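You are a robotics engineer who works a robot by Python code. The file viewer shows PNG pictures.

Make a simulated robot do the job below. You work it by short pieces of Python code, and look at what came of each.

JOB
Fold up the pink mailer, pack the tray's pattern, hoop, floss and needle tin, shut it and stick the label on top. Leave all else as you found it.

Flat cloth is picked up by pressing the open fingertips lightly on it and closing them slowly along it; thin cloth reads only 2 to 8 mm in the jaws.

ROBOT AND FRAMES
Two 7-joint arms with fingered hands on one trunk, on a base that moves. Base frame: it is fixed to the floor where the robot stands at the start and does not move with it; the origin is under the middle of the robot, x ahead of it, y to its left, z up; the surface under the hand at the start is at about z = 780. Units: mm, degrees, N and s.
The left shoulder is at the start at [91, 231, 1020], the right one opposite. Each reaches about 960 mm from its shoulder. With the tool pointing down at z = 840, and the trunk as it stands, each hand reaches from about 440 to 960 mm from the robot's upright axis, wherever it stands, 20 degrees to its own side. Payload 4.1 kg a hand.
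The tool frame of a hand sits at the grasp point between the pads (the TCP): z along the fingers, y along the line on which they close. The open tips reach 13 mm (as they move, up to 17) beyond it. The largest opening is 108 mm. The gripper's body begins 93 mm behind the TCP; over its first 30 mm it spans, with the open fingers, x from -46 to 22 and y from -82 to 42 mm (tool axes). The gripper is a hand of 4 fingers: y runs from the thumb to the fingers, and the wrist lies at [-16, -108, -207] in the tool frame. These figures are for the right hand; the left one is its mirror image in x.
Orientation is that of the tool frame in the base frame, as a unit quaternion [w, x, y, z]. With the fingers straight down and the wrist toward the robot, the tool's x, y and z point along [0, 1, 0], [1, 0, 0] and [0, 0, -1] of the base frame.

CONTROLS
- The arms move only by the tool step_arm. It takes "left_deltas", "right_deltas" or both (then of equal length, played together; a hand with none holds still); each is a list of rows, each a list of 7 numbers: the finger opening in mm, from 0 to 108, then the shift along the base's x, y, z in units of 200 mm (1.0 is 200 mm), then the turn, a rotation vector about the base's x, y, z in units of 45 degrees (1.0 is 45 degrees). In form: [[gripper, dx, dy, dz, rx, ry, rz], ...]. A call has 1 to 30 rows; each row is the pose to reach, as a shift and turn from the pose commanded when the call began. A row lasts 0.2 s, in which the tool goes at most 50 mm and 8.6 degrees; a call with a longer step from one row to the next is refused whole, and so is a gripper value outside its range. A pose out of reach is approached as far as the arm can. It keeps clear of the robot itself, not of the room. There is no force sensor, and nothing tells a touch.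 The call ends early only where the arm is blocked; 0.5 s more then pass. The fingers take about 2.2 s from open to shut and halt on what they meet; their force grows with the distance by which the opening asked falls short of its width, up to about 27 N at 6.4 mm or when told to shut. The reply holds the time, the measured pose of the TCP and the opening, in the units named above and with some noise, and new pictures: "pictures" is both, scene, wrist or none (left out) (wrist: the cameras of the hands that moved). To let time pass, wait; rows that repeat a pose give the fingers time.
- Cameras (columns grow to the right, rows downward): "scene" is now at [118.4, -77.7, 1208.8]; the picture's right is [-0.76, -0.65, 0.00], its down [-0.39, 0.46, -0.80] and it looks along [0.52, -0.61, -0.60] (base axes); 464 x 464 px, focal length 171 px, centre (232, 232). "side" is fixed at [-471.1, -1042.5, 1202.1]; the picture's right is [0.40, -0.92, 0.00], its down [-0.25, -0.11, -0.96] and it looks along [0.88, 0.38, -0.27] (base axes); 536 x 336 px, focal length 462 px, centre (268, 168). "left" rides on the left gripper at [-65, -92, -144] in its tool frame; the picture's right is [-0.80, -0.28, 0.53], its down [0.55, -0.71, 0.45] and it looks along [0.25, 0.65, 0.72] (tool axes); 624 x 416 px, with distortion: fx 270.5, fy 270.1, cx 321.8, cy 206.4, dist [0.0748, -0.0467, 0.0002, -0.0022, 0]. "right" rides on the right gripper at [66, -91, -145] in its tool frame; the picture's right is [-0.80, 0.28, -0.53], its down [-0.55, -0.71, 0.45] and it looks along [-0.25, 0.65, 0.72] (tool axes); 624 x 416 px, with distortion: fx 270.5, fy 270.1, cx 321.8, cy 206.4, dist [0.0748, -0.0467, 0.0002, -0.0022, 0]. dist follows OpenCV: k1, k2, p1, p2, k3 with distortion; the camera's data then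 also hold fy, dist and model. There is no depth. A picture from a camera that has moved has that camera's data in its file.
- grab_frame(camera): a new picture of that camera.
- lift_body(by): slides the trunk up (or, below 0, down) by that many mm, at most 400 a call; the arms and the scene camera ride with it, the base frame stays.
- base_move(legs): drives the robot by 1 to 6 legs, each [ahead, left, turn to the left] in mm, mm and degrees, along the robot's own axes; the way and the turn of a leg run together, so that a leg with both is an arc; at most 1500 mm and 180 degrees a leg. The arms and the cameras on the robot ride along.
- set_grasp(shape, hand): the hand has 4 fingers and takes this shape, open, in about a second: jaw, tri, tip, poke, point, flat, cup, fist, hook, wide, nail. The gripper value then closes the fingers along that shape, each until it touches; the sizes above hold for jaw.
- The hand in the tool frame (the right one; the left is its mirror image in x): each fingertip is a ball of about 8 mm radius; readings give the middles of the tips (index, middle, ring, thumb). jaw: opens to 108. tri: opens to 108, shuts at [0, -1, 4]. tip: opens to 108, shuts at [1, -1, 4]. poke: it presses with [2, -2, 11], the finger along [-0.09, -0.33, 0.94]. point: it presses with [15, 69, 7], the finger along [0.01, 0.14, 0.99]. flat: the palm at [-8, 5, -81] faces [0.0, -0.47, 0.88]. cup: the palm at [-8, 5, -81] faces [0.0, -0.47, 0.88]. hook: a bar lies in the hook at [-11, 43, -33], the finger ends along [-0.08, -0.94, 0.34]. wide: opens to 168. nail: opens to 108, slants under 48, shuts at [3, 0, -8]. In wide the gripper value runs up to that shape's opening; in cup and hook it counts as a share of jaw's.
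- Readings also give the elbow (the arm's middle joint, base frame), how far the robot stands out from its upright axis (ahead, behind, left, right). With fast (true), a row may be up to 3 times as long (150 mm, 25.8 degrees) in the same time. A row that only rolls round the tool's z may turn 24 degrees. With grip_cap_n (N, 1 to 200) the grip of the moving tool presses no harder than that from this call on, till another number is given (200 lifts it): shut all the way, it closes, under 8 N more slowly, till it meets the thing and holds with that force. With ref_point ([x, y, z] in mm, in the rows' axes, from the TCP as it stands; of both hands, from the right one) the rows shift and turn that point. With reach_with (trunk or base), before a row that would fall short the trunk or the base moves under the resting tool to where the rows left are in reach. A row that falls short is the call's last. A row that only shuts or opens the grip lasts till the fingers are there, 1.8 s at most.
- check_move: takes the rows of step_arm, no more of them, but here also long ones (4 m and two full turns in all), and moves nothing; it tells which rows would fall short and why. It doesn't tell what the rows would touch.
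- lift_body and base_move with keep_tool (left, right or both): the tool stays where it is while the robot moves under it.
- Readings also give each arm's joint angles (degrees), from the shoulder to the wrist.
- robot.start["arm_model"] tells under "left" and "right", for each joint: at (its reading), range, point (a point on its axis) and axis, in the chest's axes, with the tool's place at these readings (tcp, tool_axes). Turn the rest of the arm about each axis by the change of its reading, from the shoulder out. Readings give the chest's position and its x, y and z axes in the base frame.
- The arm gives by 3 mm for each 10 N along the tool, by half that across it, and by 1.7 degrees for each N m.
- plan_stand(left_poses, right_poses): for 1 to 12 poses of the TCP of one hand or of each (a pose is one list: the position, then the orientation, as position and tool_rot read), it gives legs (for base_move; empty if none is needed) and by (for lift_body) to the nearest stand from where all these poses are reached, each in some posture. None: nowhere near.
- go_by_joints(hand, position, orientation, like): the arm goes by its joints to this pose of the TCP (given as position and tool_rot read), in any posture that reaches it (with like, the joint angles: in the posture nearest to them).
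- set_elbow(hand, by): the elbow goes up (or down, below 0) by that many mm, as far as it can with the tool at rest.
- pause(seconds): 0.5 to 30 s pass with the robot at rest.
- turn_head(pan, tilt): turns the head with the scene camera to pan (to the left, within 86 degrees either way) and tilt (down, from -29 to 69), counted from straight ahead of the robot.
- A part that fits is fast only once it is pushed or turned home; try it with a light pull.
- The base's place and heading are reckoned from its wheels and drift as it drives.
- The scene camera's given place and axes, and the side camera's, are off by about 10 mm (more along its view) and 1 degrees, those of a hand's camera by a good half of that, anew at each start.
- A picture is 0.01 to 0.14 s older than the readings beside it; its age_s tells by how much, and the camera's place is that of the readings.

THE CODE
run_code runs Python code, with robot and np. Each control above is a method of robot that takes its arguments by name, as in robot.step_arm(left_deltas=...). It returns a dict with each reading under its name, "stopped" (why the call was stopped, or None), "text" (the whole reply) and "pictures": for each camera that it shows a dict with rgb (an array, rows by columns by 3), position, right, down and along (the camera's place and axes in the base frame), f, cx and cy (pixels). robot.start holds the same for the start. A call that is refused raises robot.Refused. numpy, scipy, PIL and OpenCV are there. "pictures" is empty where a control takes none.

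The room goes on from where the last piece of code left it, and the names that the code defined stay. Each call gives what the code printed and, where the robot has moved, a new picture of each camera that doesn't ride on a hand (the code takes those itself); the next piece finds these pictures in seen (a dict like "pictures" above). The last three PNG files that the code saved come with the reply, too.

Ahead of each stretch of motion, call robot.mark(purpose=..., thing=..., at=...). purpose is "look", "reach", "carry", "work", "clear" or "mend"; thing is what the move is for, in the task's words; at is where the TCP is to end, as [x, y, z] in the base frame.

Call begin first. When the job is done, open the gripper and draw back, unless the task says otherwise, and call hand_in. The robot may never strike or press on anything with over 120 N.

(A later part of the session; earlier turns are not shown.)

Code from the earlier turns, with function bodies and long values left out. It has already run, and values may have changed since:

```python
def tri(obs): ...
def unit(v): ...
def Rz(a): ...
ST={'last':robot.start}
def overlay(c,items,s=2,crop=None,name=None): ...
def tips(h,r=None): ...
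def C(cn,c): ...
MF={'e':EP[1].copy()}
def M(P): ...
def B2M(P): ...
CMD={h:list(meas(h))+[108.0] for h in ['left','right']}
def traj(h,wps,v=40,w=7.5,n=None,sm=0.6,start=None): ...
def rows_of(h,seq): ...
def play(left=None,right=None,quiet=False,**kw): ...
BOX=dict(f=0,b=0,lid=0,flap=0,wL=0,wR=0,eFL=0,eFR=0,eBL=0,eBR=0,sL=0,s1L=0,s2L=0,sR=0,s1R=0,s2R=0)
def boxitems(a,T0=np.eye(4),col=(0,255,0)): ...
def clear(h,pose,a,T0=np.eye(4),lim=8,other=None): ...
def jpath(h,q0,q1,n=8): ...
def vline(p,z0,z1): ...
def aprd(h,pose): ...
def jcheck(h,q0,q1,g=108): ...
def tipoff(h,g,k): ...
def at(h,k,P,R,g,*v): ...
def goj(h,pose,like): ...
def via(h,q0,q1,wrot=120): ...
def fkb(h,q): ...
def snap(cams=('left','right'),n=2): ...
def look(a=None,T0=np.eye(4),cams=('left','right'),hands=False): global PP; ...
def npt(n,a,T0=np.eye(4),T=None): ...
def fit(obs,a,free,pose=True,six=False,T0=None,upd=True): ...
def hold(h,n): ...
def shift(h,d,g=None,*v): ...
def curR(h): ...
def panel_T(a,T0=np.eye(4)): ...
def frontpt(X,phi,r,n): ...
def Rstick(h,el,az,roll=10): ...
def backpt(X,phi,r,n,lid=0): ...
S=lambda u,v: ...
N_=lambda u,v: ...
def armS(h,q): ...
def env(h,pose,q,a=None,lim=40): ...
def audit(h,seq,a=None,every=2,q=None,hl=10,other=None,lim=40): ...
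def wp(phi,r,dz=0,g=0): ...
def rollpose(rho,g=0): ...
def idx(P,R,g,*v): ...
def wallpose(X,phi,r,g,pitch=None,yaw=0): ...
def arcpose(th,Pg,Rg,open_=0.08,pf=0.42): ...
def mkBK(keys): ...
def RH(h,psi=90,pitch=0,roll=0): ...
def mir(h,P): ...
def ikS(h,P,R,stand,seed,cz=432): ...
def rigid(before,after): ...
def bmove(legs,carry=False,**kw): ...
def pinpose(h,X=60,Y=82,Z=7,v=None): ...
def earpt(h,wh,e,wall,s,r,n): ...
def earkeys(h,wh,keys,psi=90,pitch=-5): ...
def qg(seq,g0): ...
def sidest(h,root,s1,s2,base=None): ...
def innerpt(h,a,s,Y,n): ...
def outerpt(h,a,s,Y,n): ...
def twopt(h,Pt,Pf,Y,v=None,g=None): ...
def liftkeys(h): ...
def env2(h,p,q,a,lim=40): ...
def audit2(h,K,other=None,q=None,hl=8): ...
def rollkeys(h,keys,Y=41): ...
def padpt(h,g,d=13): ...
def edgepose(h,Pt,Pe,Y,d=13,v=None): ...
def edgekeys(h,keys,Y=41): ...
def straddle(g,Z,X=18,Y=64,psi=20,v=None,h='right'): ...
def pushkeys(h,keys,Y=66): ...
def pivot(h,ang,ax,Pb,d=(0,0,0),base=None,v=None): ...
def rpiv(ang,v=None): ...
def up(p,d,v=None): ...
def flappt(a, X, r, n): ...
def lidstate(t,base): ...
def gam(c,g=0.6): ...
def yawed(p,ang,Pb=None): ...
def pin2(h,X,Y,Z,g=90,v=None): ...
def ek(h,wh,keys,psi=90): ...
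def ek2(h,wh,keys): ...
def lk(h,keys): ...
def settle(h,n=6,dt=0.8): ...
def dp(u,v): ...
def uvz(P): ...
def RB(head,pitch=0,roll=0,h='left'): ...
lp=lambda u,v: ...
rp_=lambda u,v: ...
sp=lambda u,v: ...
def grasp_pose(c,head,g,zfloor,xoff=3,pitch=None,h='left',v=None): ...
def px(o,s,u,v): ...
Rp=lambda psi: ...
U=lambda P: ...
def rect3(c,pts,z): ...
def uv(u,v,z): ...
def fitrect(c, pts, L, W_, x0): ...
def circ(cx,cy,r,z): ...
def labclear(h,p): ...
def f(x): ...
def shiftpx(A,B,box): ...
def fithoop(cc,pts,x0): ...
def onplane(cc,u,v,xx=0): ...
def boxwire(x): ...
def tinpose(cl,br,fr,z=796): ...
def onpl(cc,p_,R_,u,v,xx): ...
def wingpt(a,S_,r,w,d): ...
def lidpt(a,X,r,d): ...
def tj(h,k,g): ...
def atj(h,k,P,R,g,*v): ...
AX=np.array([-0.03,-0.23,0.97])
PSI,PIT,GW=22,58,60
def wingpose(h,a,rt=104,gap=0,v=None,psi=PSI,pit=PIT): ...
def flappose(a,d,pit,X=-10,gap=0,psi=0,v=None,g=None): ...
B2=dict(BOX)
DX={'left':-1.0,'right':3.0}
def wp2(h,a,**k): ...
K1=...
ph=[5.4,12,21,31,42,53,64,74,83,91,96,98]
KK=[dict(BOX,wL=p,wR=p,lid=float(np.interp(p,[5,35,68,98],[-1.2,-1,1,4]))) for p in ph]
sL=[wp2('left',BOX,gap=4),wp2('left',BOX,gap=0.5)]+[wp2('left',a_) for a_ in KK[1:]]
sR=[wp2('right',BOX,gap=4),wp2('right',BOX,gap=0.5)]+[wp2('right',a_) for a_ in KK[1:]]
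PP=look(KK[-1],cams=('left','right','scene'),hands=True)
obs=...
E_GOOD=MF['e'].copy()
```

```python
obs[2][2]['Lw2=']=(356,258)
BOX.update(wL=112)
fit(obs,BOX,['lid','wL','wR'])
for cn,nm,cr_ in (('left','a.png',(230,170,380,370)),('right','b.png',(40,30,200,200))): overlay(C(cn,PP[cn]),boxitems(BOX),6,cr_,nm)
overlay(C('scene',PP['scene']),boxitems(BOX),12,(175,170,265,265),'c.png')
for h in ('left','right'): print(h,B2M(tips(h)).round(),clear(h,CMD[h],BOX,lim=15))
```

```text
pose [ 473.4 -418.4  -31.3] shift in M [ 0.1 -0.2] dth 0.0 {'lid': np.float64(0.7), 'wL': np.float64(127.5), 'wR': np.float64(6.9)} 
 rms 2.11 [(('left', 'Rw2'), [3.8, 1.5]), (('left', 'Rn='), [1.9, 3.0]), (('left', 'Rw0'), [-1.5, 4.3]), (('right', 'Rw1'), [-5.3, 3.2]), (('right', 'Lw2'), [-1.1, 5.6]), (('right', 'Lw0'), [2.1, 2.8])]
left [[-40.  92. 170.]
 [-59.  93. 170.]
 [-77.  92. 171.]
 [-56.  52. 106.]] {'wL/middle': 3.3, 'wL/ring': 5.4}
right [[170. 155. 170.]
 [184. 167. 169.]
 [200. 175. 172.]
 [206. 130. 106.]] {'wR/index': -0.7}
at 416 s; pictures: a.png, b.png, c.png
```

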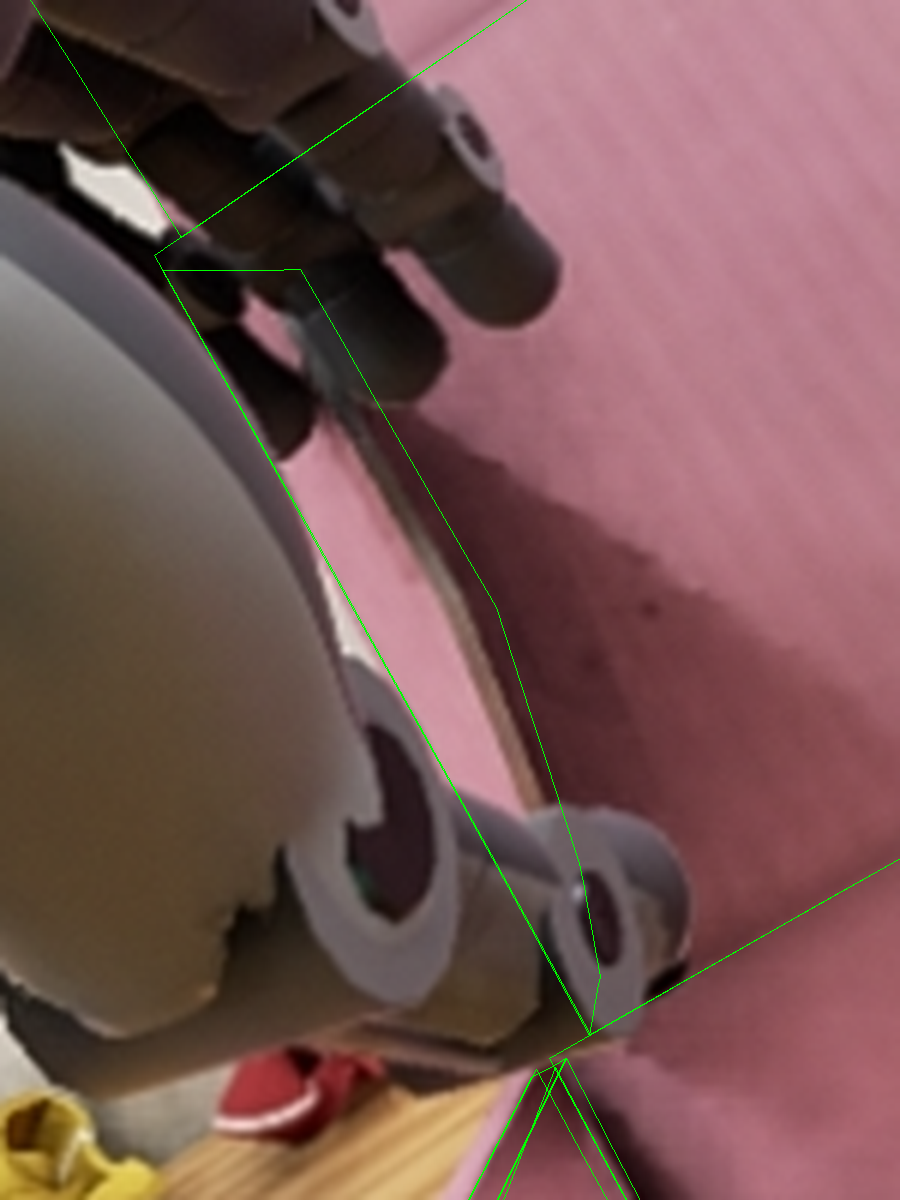

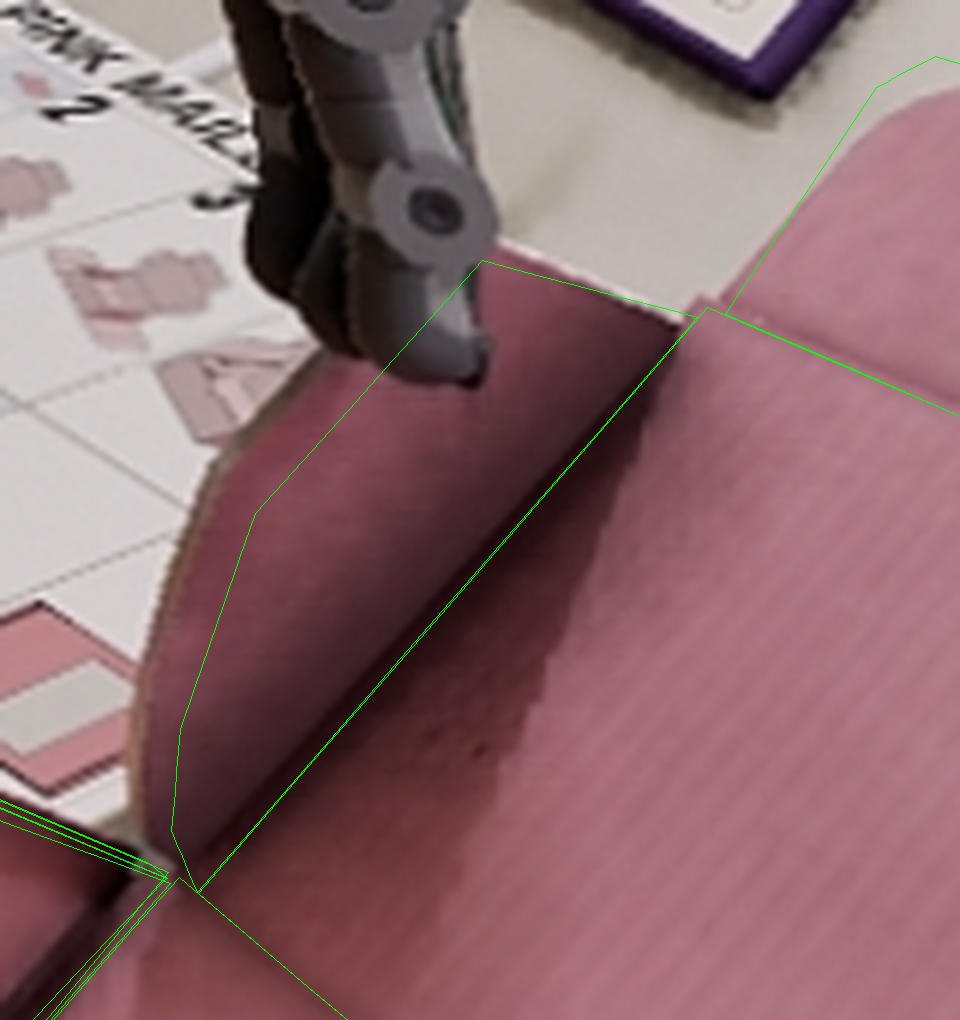

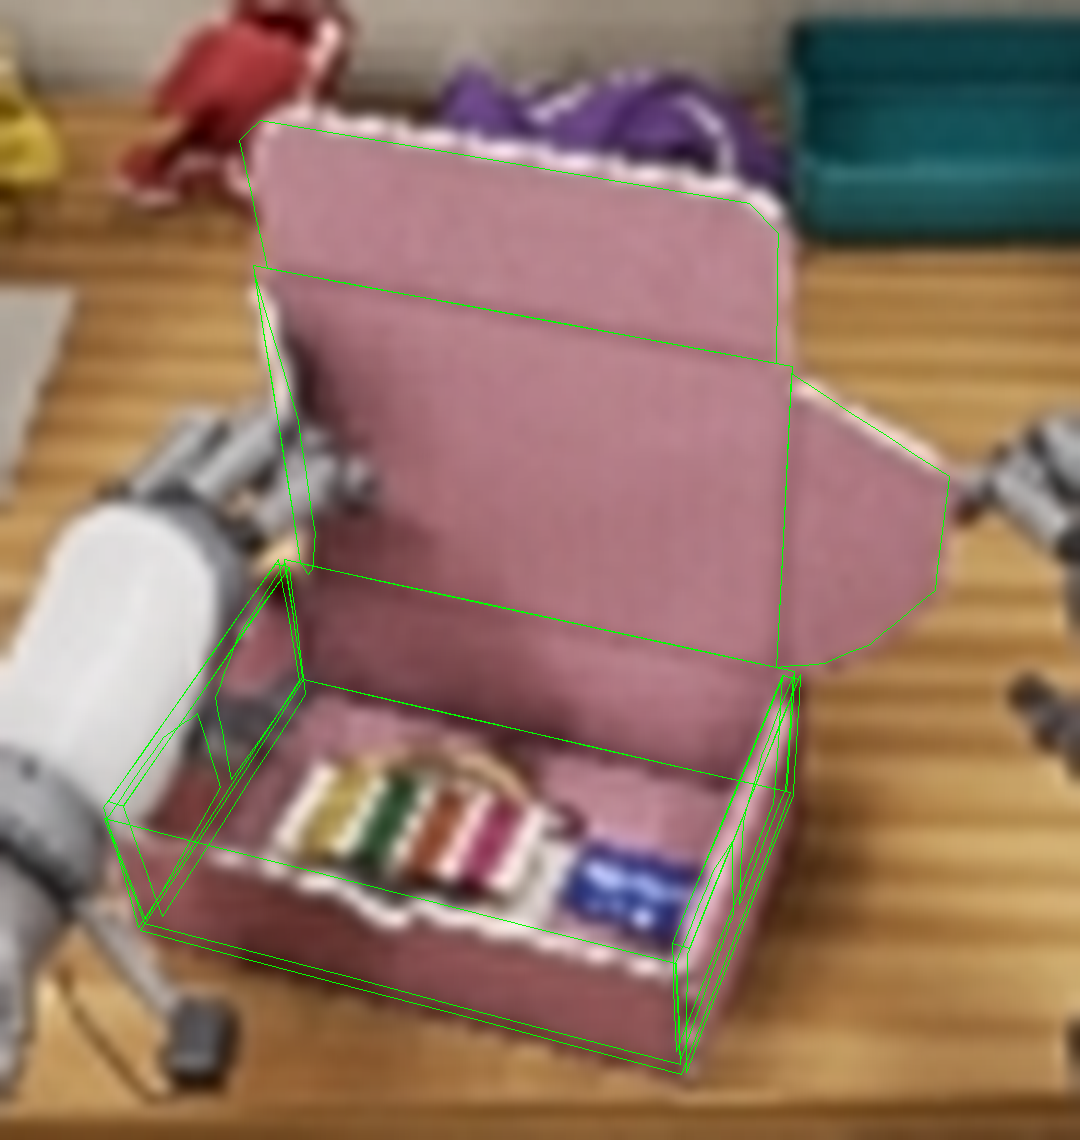

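```python
BOX.update(wL=119)
robot.mark(purpose='mend',thing='left wing of the mailer lid',at=M((-160,60,140)).round().tolist())
p0=tuple(CMD['left']); print(B2M(p0[0]))
W=[up(p0,(-2,-22,0),10),atj('left','index',(-90,58,168),RH('left',14,56),60,24),atj('left','index',(-150,68,166),RH('left',28,54),60,26)]
sL=traj('left',W,sm=0.5); print(len(sL))
audit2('left',[(s,dict(BOX,wL=75)) for s in sL[1::2]+[sL[-1]]],hl=9)
print(robot.check_move(left_deltas=rows_of('left',sL))['text'][:200])
```

```text
[-50.4  69.4 138.4]
8
[-52.  55. 138.] 60 [43, 54, -76, 94, -70, -44, 138]  {} {}
[-83.  41. 139.] 60 [41, 59, -71, 92, -83, -34, 153]  {} {}
[-131.   42.  138.] 60 [69, 63, -109, 82, -93, -49, 170] ERR 94 {} {}
[-170.   50.  138.] 60 [83, 57, -135, 70, -95, -63, 170] ERR 211 {} {}
[-170.   50.  138.] 60 [83, 57, -135, 70, -94, -63, 170] ERR 210 {} {}
every row is in reach
left fingertips at the last pose, as now bent (base frame): [[609.0, -325.0, 947.0], [626.0, -316.0, 947.0], [639.0, -304.0, 949.0], [597.0, -280.0, 886.0]]
at 416 s; pictures: scene, side
```

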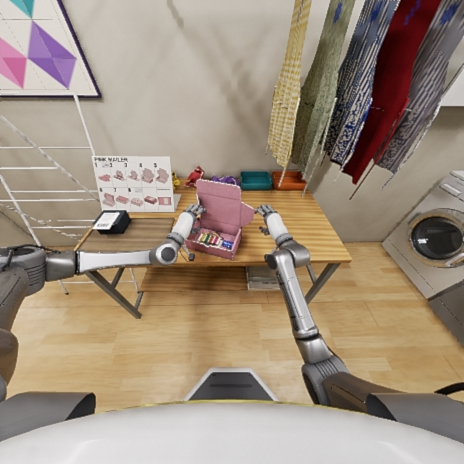

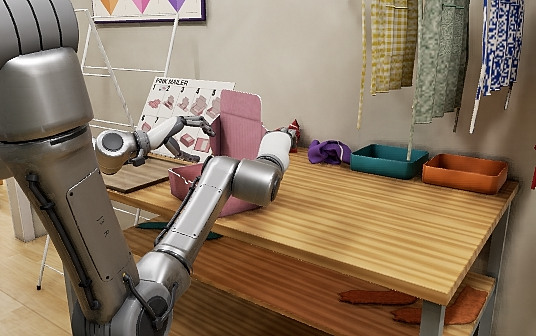

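```python
RL=Rz(MF['e'][2]-90).T@p0[1]
W=[up(p0,(-2,-22,0),10),atj('left','index',(-88,56,166),RL,60,24),atj('left','index',(-140,62,162),RL,60,26)]
sL=traj('left',W,sm=0.5); print(len(sL))
audit2('left',[(s,dict(BOX,wL=75)) for s in sL[1::2]+[sL[-1]]],hl=9)
play(left=sL)
PP=look(BOX,cams=('left','right','scene'),hands=True)
```

```text
8
[-52.  56. 138.] 60 [43, 54, -76, 94, -70, -44, 138]  {} {}
[-73.  41. 137.] 60 [37, 55, -69, 95, -75, -39, 140]  {} {}
[-117.   36.  135.] 60 [34, 58, -64, 91, -83, -34, 150]  {} {}
[-151.   39.  132.] 60 [36, 61, -64, 87, -90, -33, 160]  {} {}
[-151.   39.  132.] 60 [36, 61, -64, 87, -89, -34, 160]  {} {}
left M [-152.    38.1  131.8] err [-1.2 -1.3 -0.1] rot 0.5 gap 60.1 q [48, 64, -85, 89, -80, -45, 161] elb [-315. -439.  335.]
right M [190.7 142.1 139.7] err [ 1.4 -0.1  1.3] rot 0.2 gap 60.3 q [10, 3, -12, 107, 19, -21, -13] elb [ 477. -331.   59.]
at 418 s; pictures: scene, side, a.png, b.png, c.png
```

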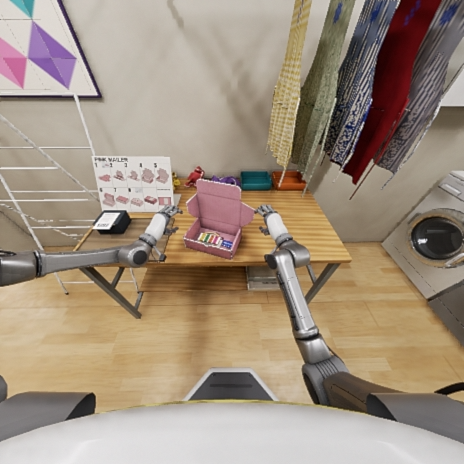

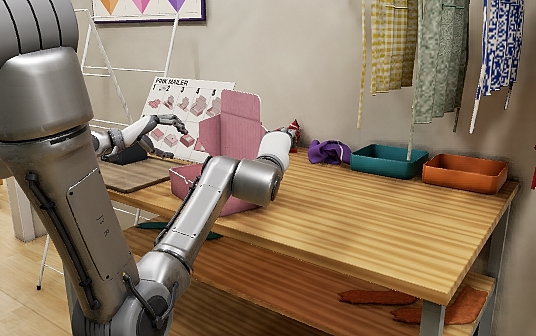

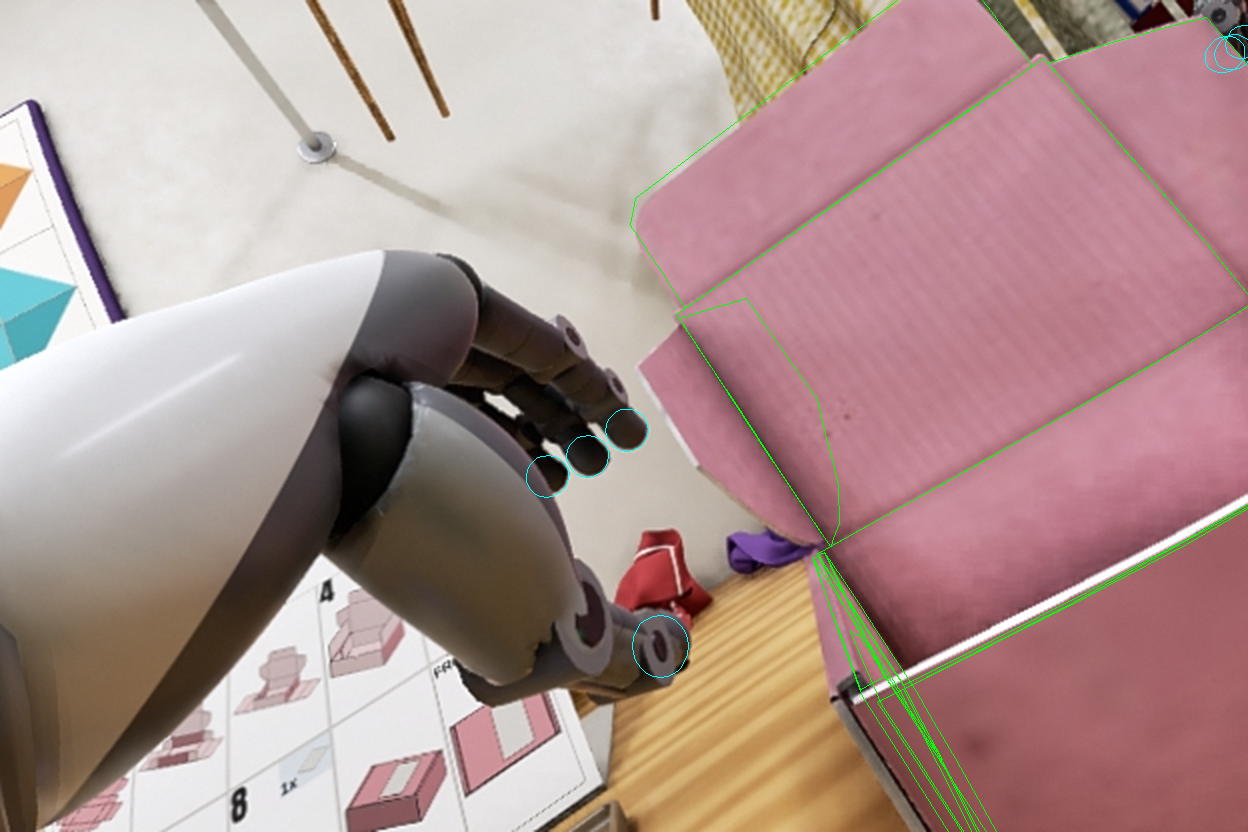

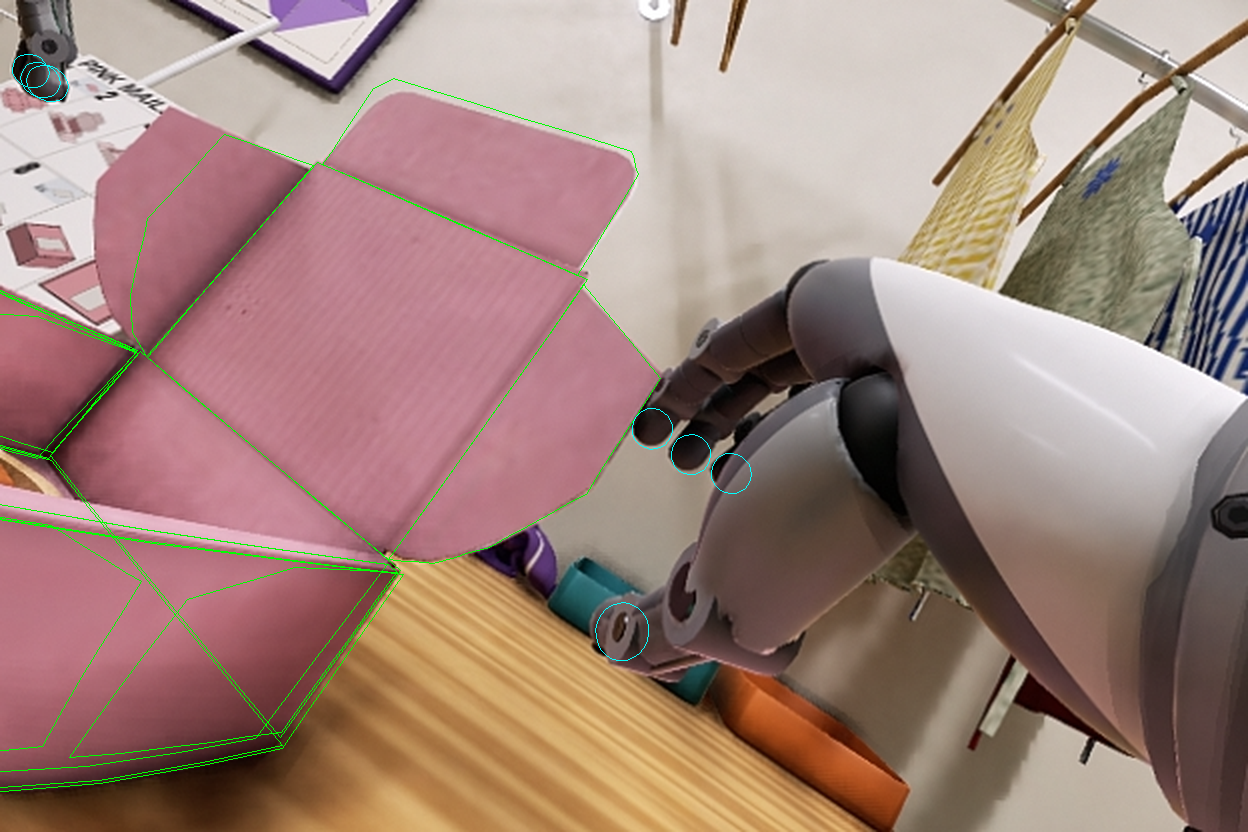

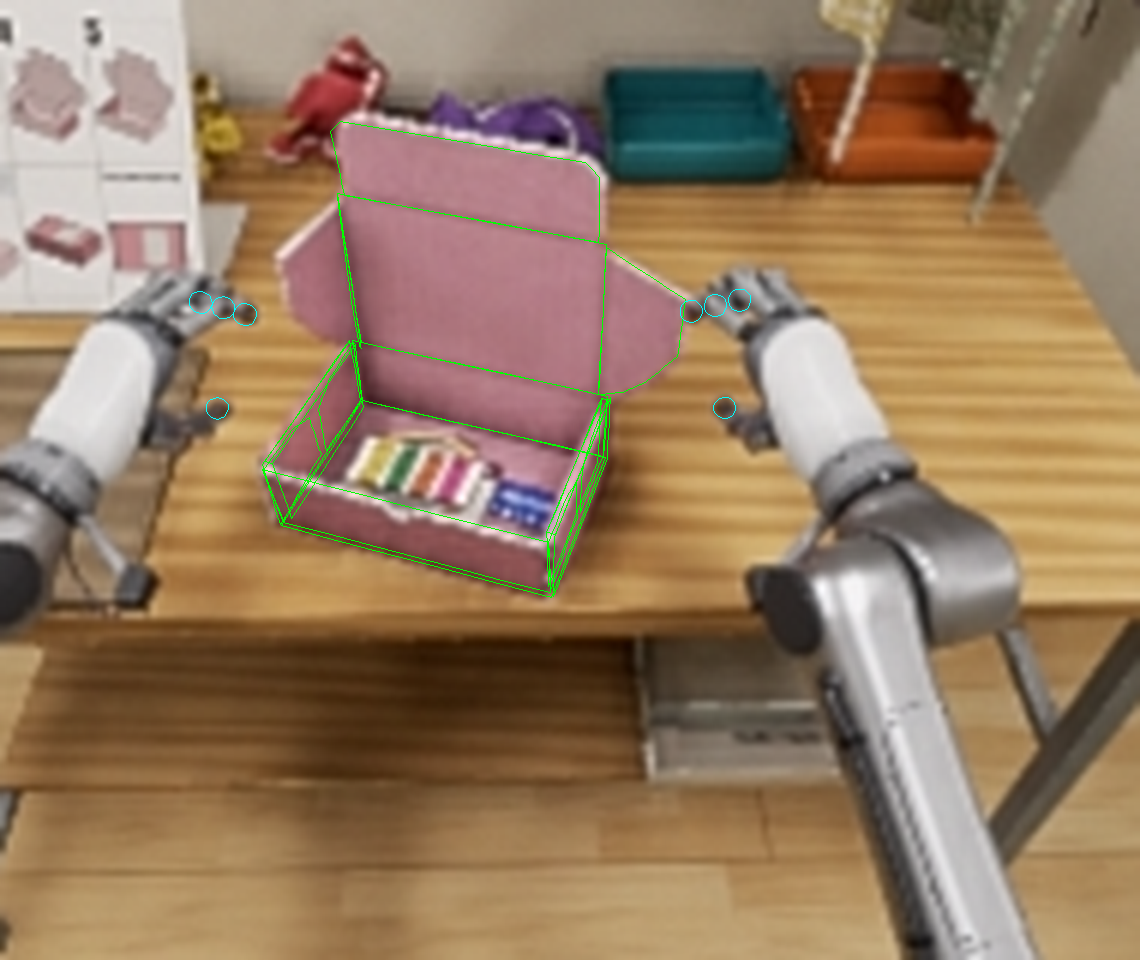

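```python
obs=[('left',PP['left'],{'Lw2=':(638,366),'Lw1=':(697,464),'Lw3':(682,324),'Rw3':(1052,62),'Rw2':(1205,16)},(0,0),2),
('right',PP['right'],{'Rw2':(660,373),'Rw3':(582,288),'Rw1':(595,487),'Lw3':(308,167),'Lw2':(163,108),'Lw1':(98,182),'RB-':(280,752),'Rw0':(388,555)},(0,0),2),
('scene',PP['scene'],{'RF-':(556,601),'LF-':(280,528),'Rw3':(610,253),'Rw2':(683,293),'Lw3':(341,205),'Lw2':(276,260)},(140,160),6)]
BOX.update(wL=57); fit(obs,BOX,['lid','wL','wR'])
RL=Rz(MF['e'][2]-90).T@CMD['left'][1]; RR=Rz(MF['e'][2]-90).T@CMD['right'][1]
axL=RL@(AX*[-1,1,1]); axR=RR@AX; print(axL,axR)
print('corner',lidpt(BOX,-105,105,0),'edgeR',wingpt(BOX,'R',108,61,0),B2M(tips('right'))[0])
Pc=lidpt(BOX,-105.5,104,0)+np.array([-8.6,0,0])+12*axL
W=[atj('left','index',(-152,92,166),RL,60,22),atj('left','index',(-140,140,Pc[2]),RL,60,20),atj('left','index',Pc+[-12,0,0],RL,60,12),atj('left','index',Pc,RL,60,6)]
sL=traj('left',W,sm=0.4); print(len(sL),Pc)
for s in sL[::2]+[sL[-1]]:
    ph=BOX['wL']
    while min([v for k,v in clear('left',s,dict(BOX,wL=ph),lim=1).items() if k.startswith('wL')]+[1])<-0.8 and ph<130: ph+=2
    print(B2M(s[0]).round(),round(ph),{str(k):v for k,v in clear('left',s,dict(BOX,wL=ph),lim=6).items()})
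print(robot.check_move(left_deltas=rows_of('left',sL))['text'][:100])
```

```text
pose [ 471.4 -418.5  -31. ] shift in M [ 1.1 -1.7] dth 0.3 {'lid': np.float64(-0.3), 'wL': np.float64(63.8), 'wR': np.float64(8.0)} 
 rms 1.51 [(('left', 'Lw1='), [2.1, 2.6]), (('right', 'Rw1'), [-5.2, 2.8]), (('right', 'Lw2'), [2.6, -0.8])]
[ 0.   0.7 -0.7] [-0.4  0.6 -0.7]
corner [-105.   155.1  176.6] edgeR [164.5 146.7 179.9] [168.3 156.1 169.1]
9 [-113.7  163.5  167.1]
[-157.   54.  134.] 64 {}
[-157.   93.  136.] 64 {}
[-146.  125.  137.] 64 {'wL/index': -0.1}
[-134.  141.  137.] 74 {'wL/index': -0.4}
[-125.  141.  137.] 88 {'lid/index': 1.1, 'wL/index': -0.0}
[-125.  141.  137.] 88 {'lid/index': 1.1, 'wL/index': -0.0}
every row is in reach
left fingertips at the last pose, as now bent (base frame): [[670.0, -405.0, 9
at 418 s; pictures: scene, side
```

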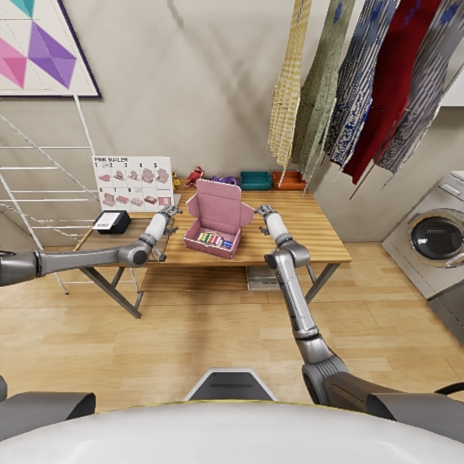

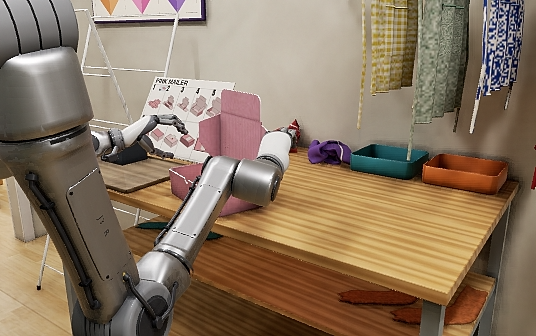

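```python
robot.mark(purpose='mend',thing='back the mailer lid at its left corner',at=sL[-1][0].round().tolist())
pR=tuple(CMD['right'])
sR=[up(pR,(0.8*min(1,(i+1)/3),0,-6*min(1,(i+1)/4))) for i in range(len(sL))]
play(left=sL,right=sR)
for h in ('left','right'): print(h,B2M(tips(h))[0],ST['last'][h+'_fingertips'][0])
PP=look(dict(BOX,wL=88),cams=('left','right','scene'),hands=True)
```

```text
left M [-123.4  139.5  137.2] err [ 1.2 -1.4  0.2] rot 0.6 gap 59.5 q [55, 52, -83, 74, -79, -39, 163] elb [-278. -360.  316.]
right M [191.2 143.2 132.7] err [1.4 0.3 0.3] rot 0.3 gap 60.0 q [9, 3, -12, 106, 20, -20, -13] elb [ 476. -335.   59.]
left [-113.7  162.1  166.9] [-7.9, 37.5, 4.0]
right [169.1 156.6 162.1] [8.9, 37.8, 4.9]
at 421 s; pictures: scene, side, a.png, b.png, c.png
```

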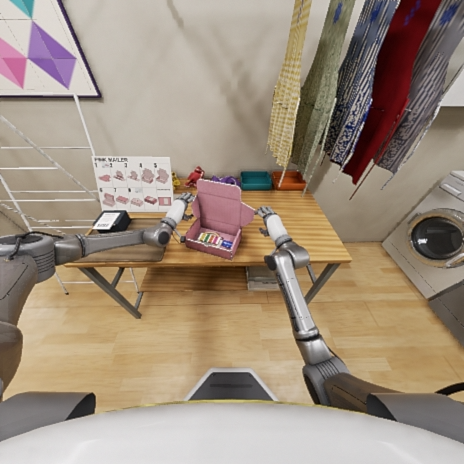

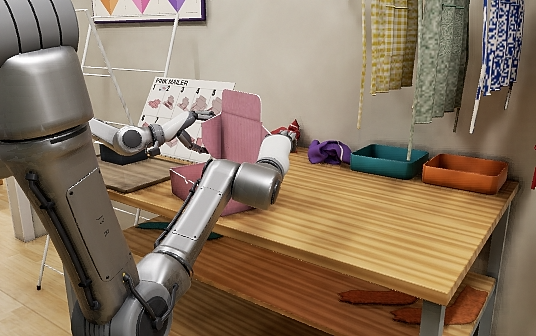

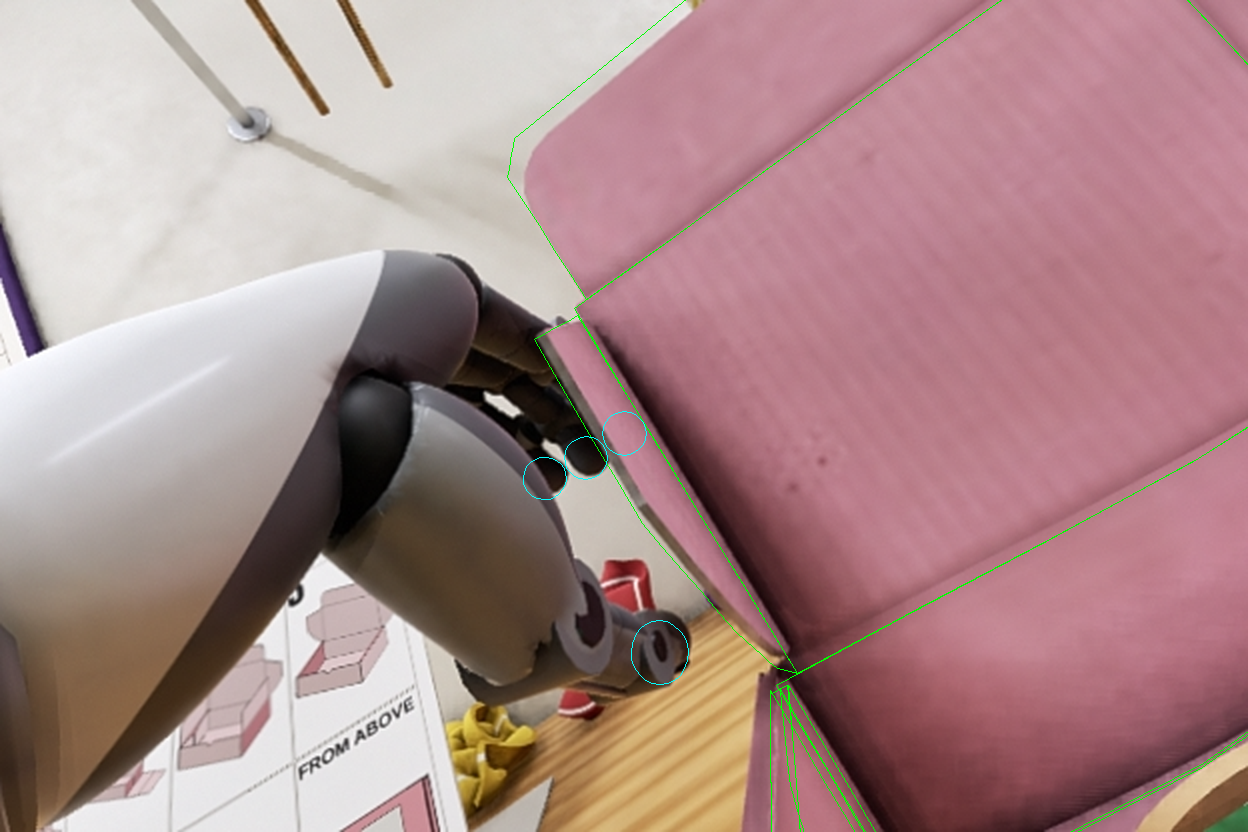

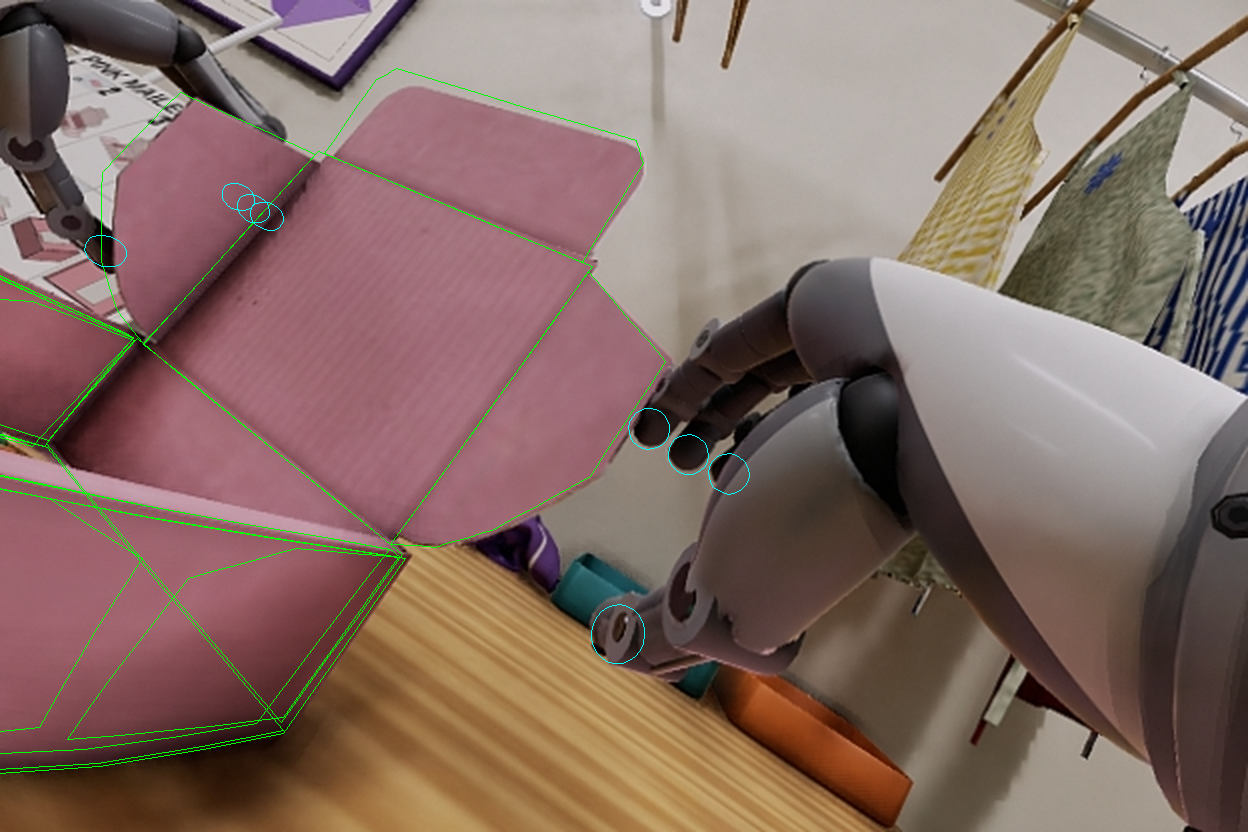

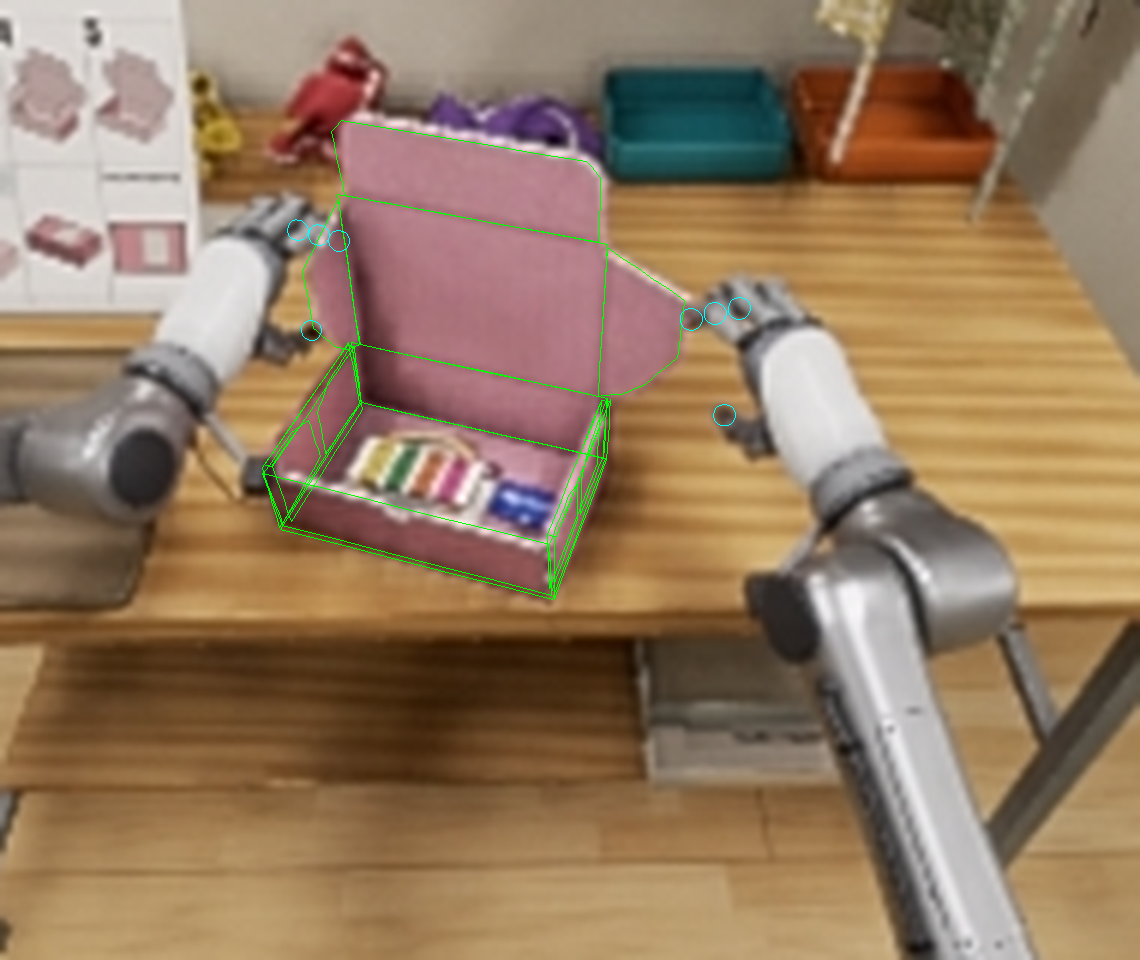

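```python
def wpose(h,a,R,rt,gap=0,dx=0,v=None,back=13):
    S_='R' if h=='right' else 'L'; s=1 if h=='right' else -1
    ax=R@(AX*[s,1,1]); hz=unit(ax*[1,1,0]); n=np.array([hz[1],-hz[0],0])*s
    sw=90-np.degrees(np.arctan2(-s*hz[0],hz[1])); ph=a['w'+S_]
    if ph<=sw: P=wingpt(a,S_,rt+9,61,0)+(8.4+gap)*n+back*ax
    else: P=wingpt(a,S_,rt,61-back*0.7-8*np.radians(ph-sw),8.2+gap)
    return atj(h,'index',P+[dx,0,0],R,GW,*([v] if v else []))
print(B2M(wpose('right',BOX,RR,91)[0]),B2M(CMD['right'][0]))
off=B2M(CMD['right'][0])-B2M(wpose('right',BOX,RR,91)[0]); print(off)
sR=[up(wpose('right',dict(BOX,wR=p),RR,91),off*[0,1,1]+[dx,0,0]) for p,dx in [(11,off[0]-1.5),(16,off[0]-3),(23,off[0]-4),(31,off[0]-4),(39,off[0]-3),(46,off[0]-2)]]
print([B2M(s[0]).round(1).tolist() for s in sR])
robot.mark(purpose='work',thing='fold in the right wing of the mailer lid',at=sR[-1][0].round().tolist())
play(right=sR)
for h in ('left','right'): print(h,B2M(tips(h))[0],ST['last'][h+'_fingertips'][0])
PP=look(dict(BOX,wL=88,wR=46),cams=('left','right','scene'),hands=True)
```

```text
[187.4 145.9 132.5] [189.8 142.9 132.4]
[ 2.4 -3.  -0.2]
[[187.8, 139.7, 132.5], [185.2, 134.5, 132.6], [181.8, 127.5, 132.8], [178.0, 119.9, 133.1], [174.3, 112.8, 133.3], [170.3, 107.3, 133.5]]
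left M [-128.2  141.1  135.8] err [-3.6  0.3 -1.2] rot 1.2 gap 60.1 q [54, 52, -83, 73, -79, -39, 163] elb [-278. -360.  316.]
right M [176.3 107.6 134.8] err [6.  0.3 1.3] rot 0.6 gap 59.0 q [5, -1, -14, 110, 16, -21, -14] elb [ 458. -368.   56.]
left [-119.8  163.8  165.4] [-7.1, 37.3, 4.1]
right [156.3 120.3 163. ] [8.0, 35.7, 4.3]
at 423 s; pictures: scene, side, a.png, b.png, c.png
```

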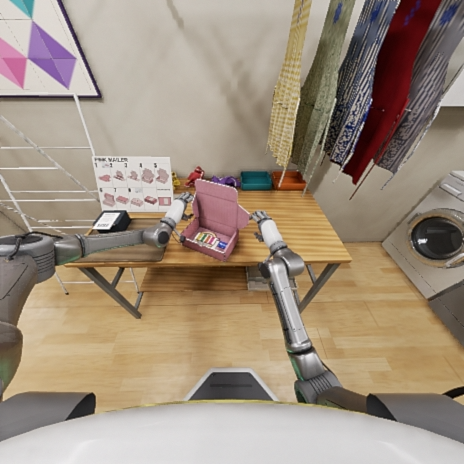

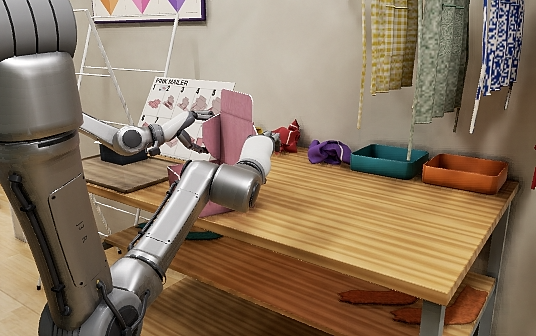

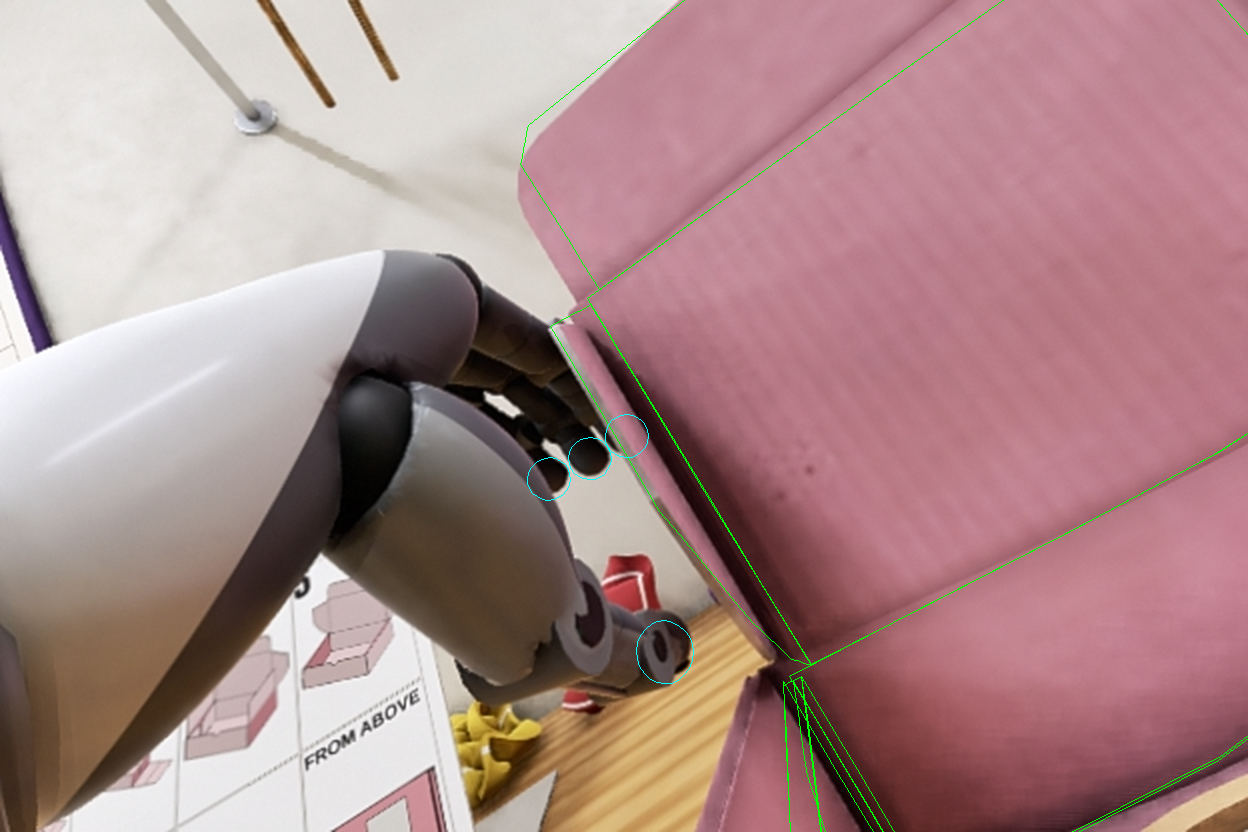

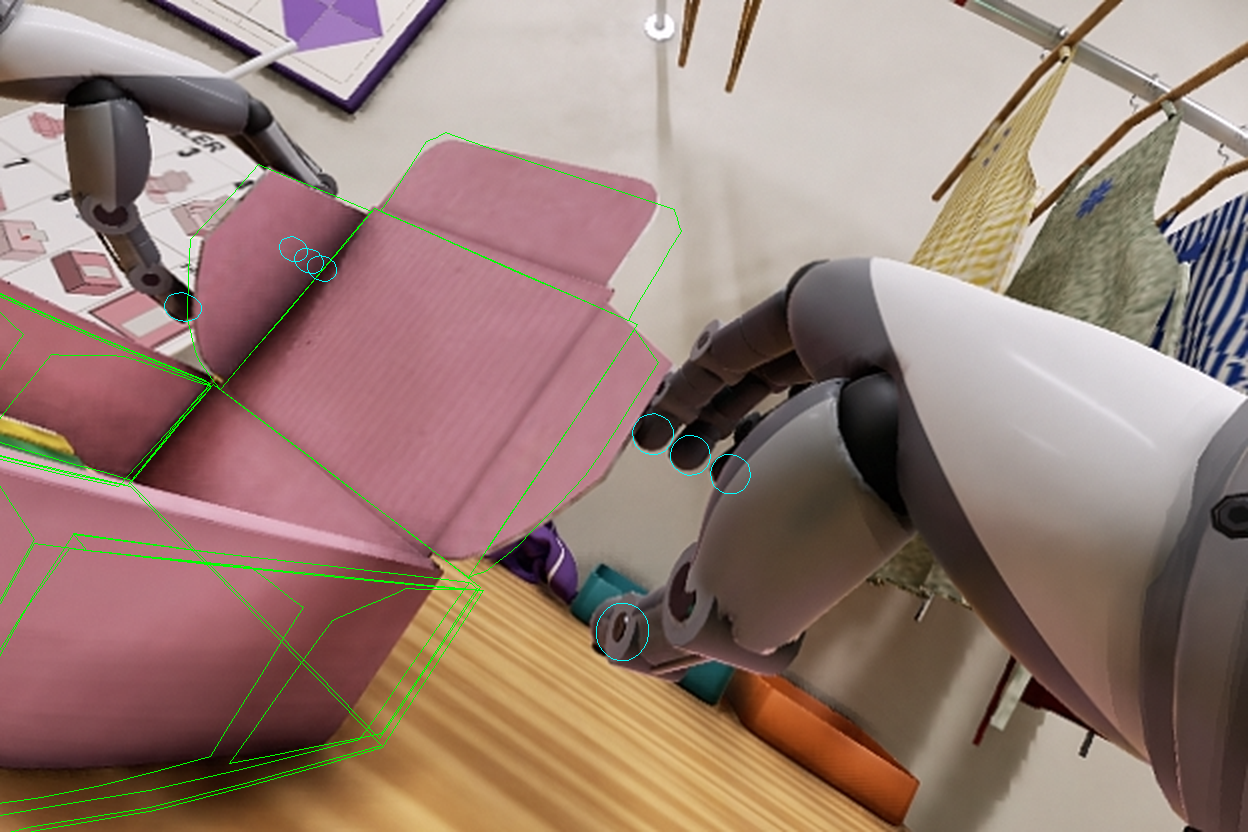

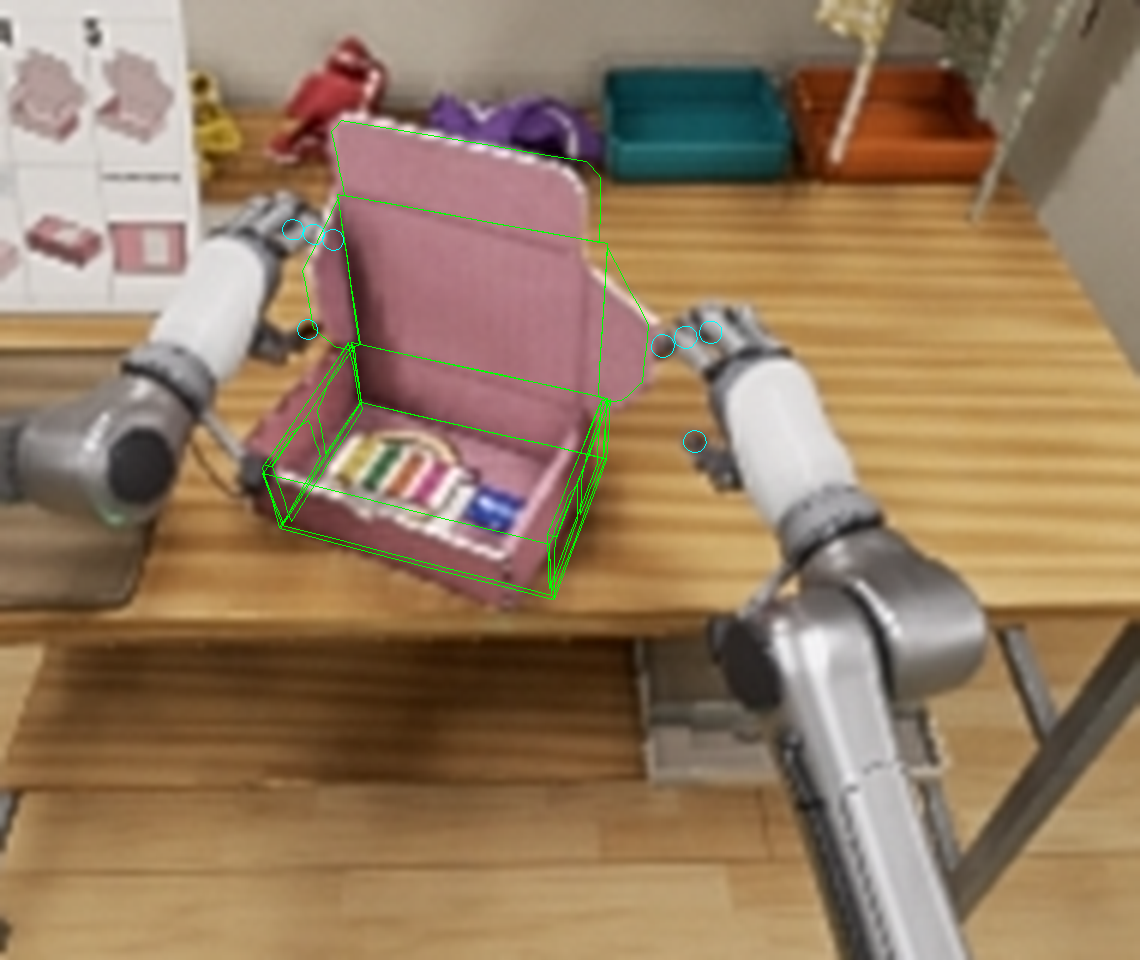

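```python
obs=[('left',PP['left'],{'Lw2=':(556,327),'Lw1=':(657,510),'Lw0':(775,660)},(0,0),2),
('right',PP['right'],{'Rw2':(672,365),'Rw3':(607,305),'Rw1':(604,482),'Lw3':(367,212),'Lw2':(268,168),'Lw1':(203,237),'RB-':(331,740),'Rw0':(432,553),'Lw0':(220,383)},(0,0),2),
('scene',PP['scene'],{'RF-':(503,606),'Rw3':(588,266),'Rw2':(660,320),'Lw3':(338,202),'Ln=':(354,509),'Rn=':(380,519)},(140,160),6)]
BOX.update(wL=85,wR=10,flap=-3); MF['e']=MF['e']+[5,20,-7]; T_=fit(obs,BOX,['lid','wL','wR'])
for h in ('left','right'): print(h,B2M(tips(h))[0])
print([uvz(M(p)).round() for p in [(-113,0,0),(113,0,0),(113,151,0),(-113,151,0)]])
for cn,nm in (('left','a.png'),('right','b.png')): overlay(C(cn,PP[cn]),boxitems(BOX),2,None,nm)
overlay(C('scene',PP['scene']),boxitems(BOX),12,(175,170,265,265),'c.png')
```

```text
pose [ 479.1 -393.9  -36.9] shift in M [-5.3 -0.7] dth 1.1 {'lid': np.float64(-0.8), 'wL': np.float64(101.0), 'wR': np.float64(14.8)} 
 rms 2.09 [(('left', 'Lw0'), [3.6, 6.9]), (('right', 'Rw2'), [-0.7, 4.5]), (('right', 'Rw1'), [-2.9, 2.0]), (('right', 'Lw1'), [-1.6, 3.7]), (('right', 'Rw0'), [-1.3, 4.4])]
left [-111.7  159.1  165.4]
right [167.3 144.4 163. ]
[array([ 598., -183.,  780.]), array([ 503., -388.,  780.]), array([ 640., -452.,  780.]), array([ 735., -247.,  780.])]
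at 423 s; pictures: a.png, b.png, c.png
```

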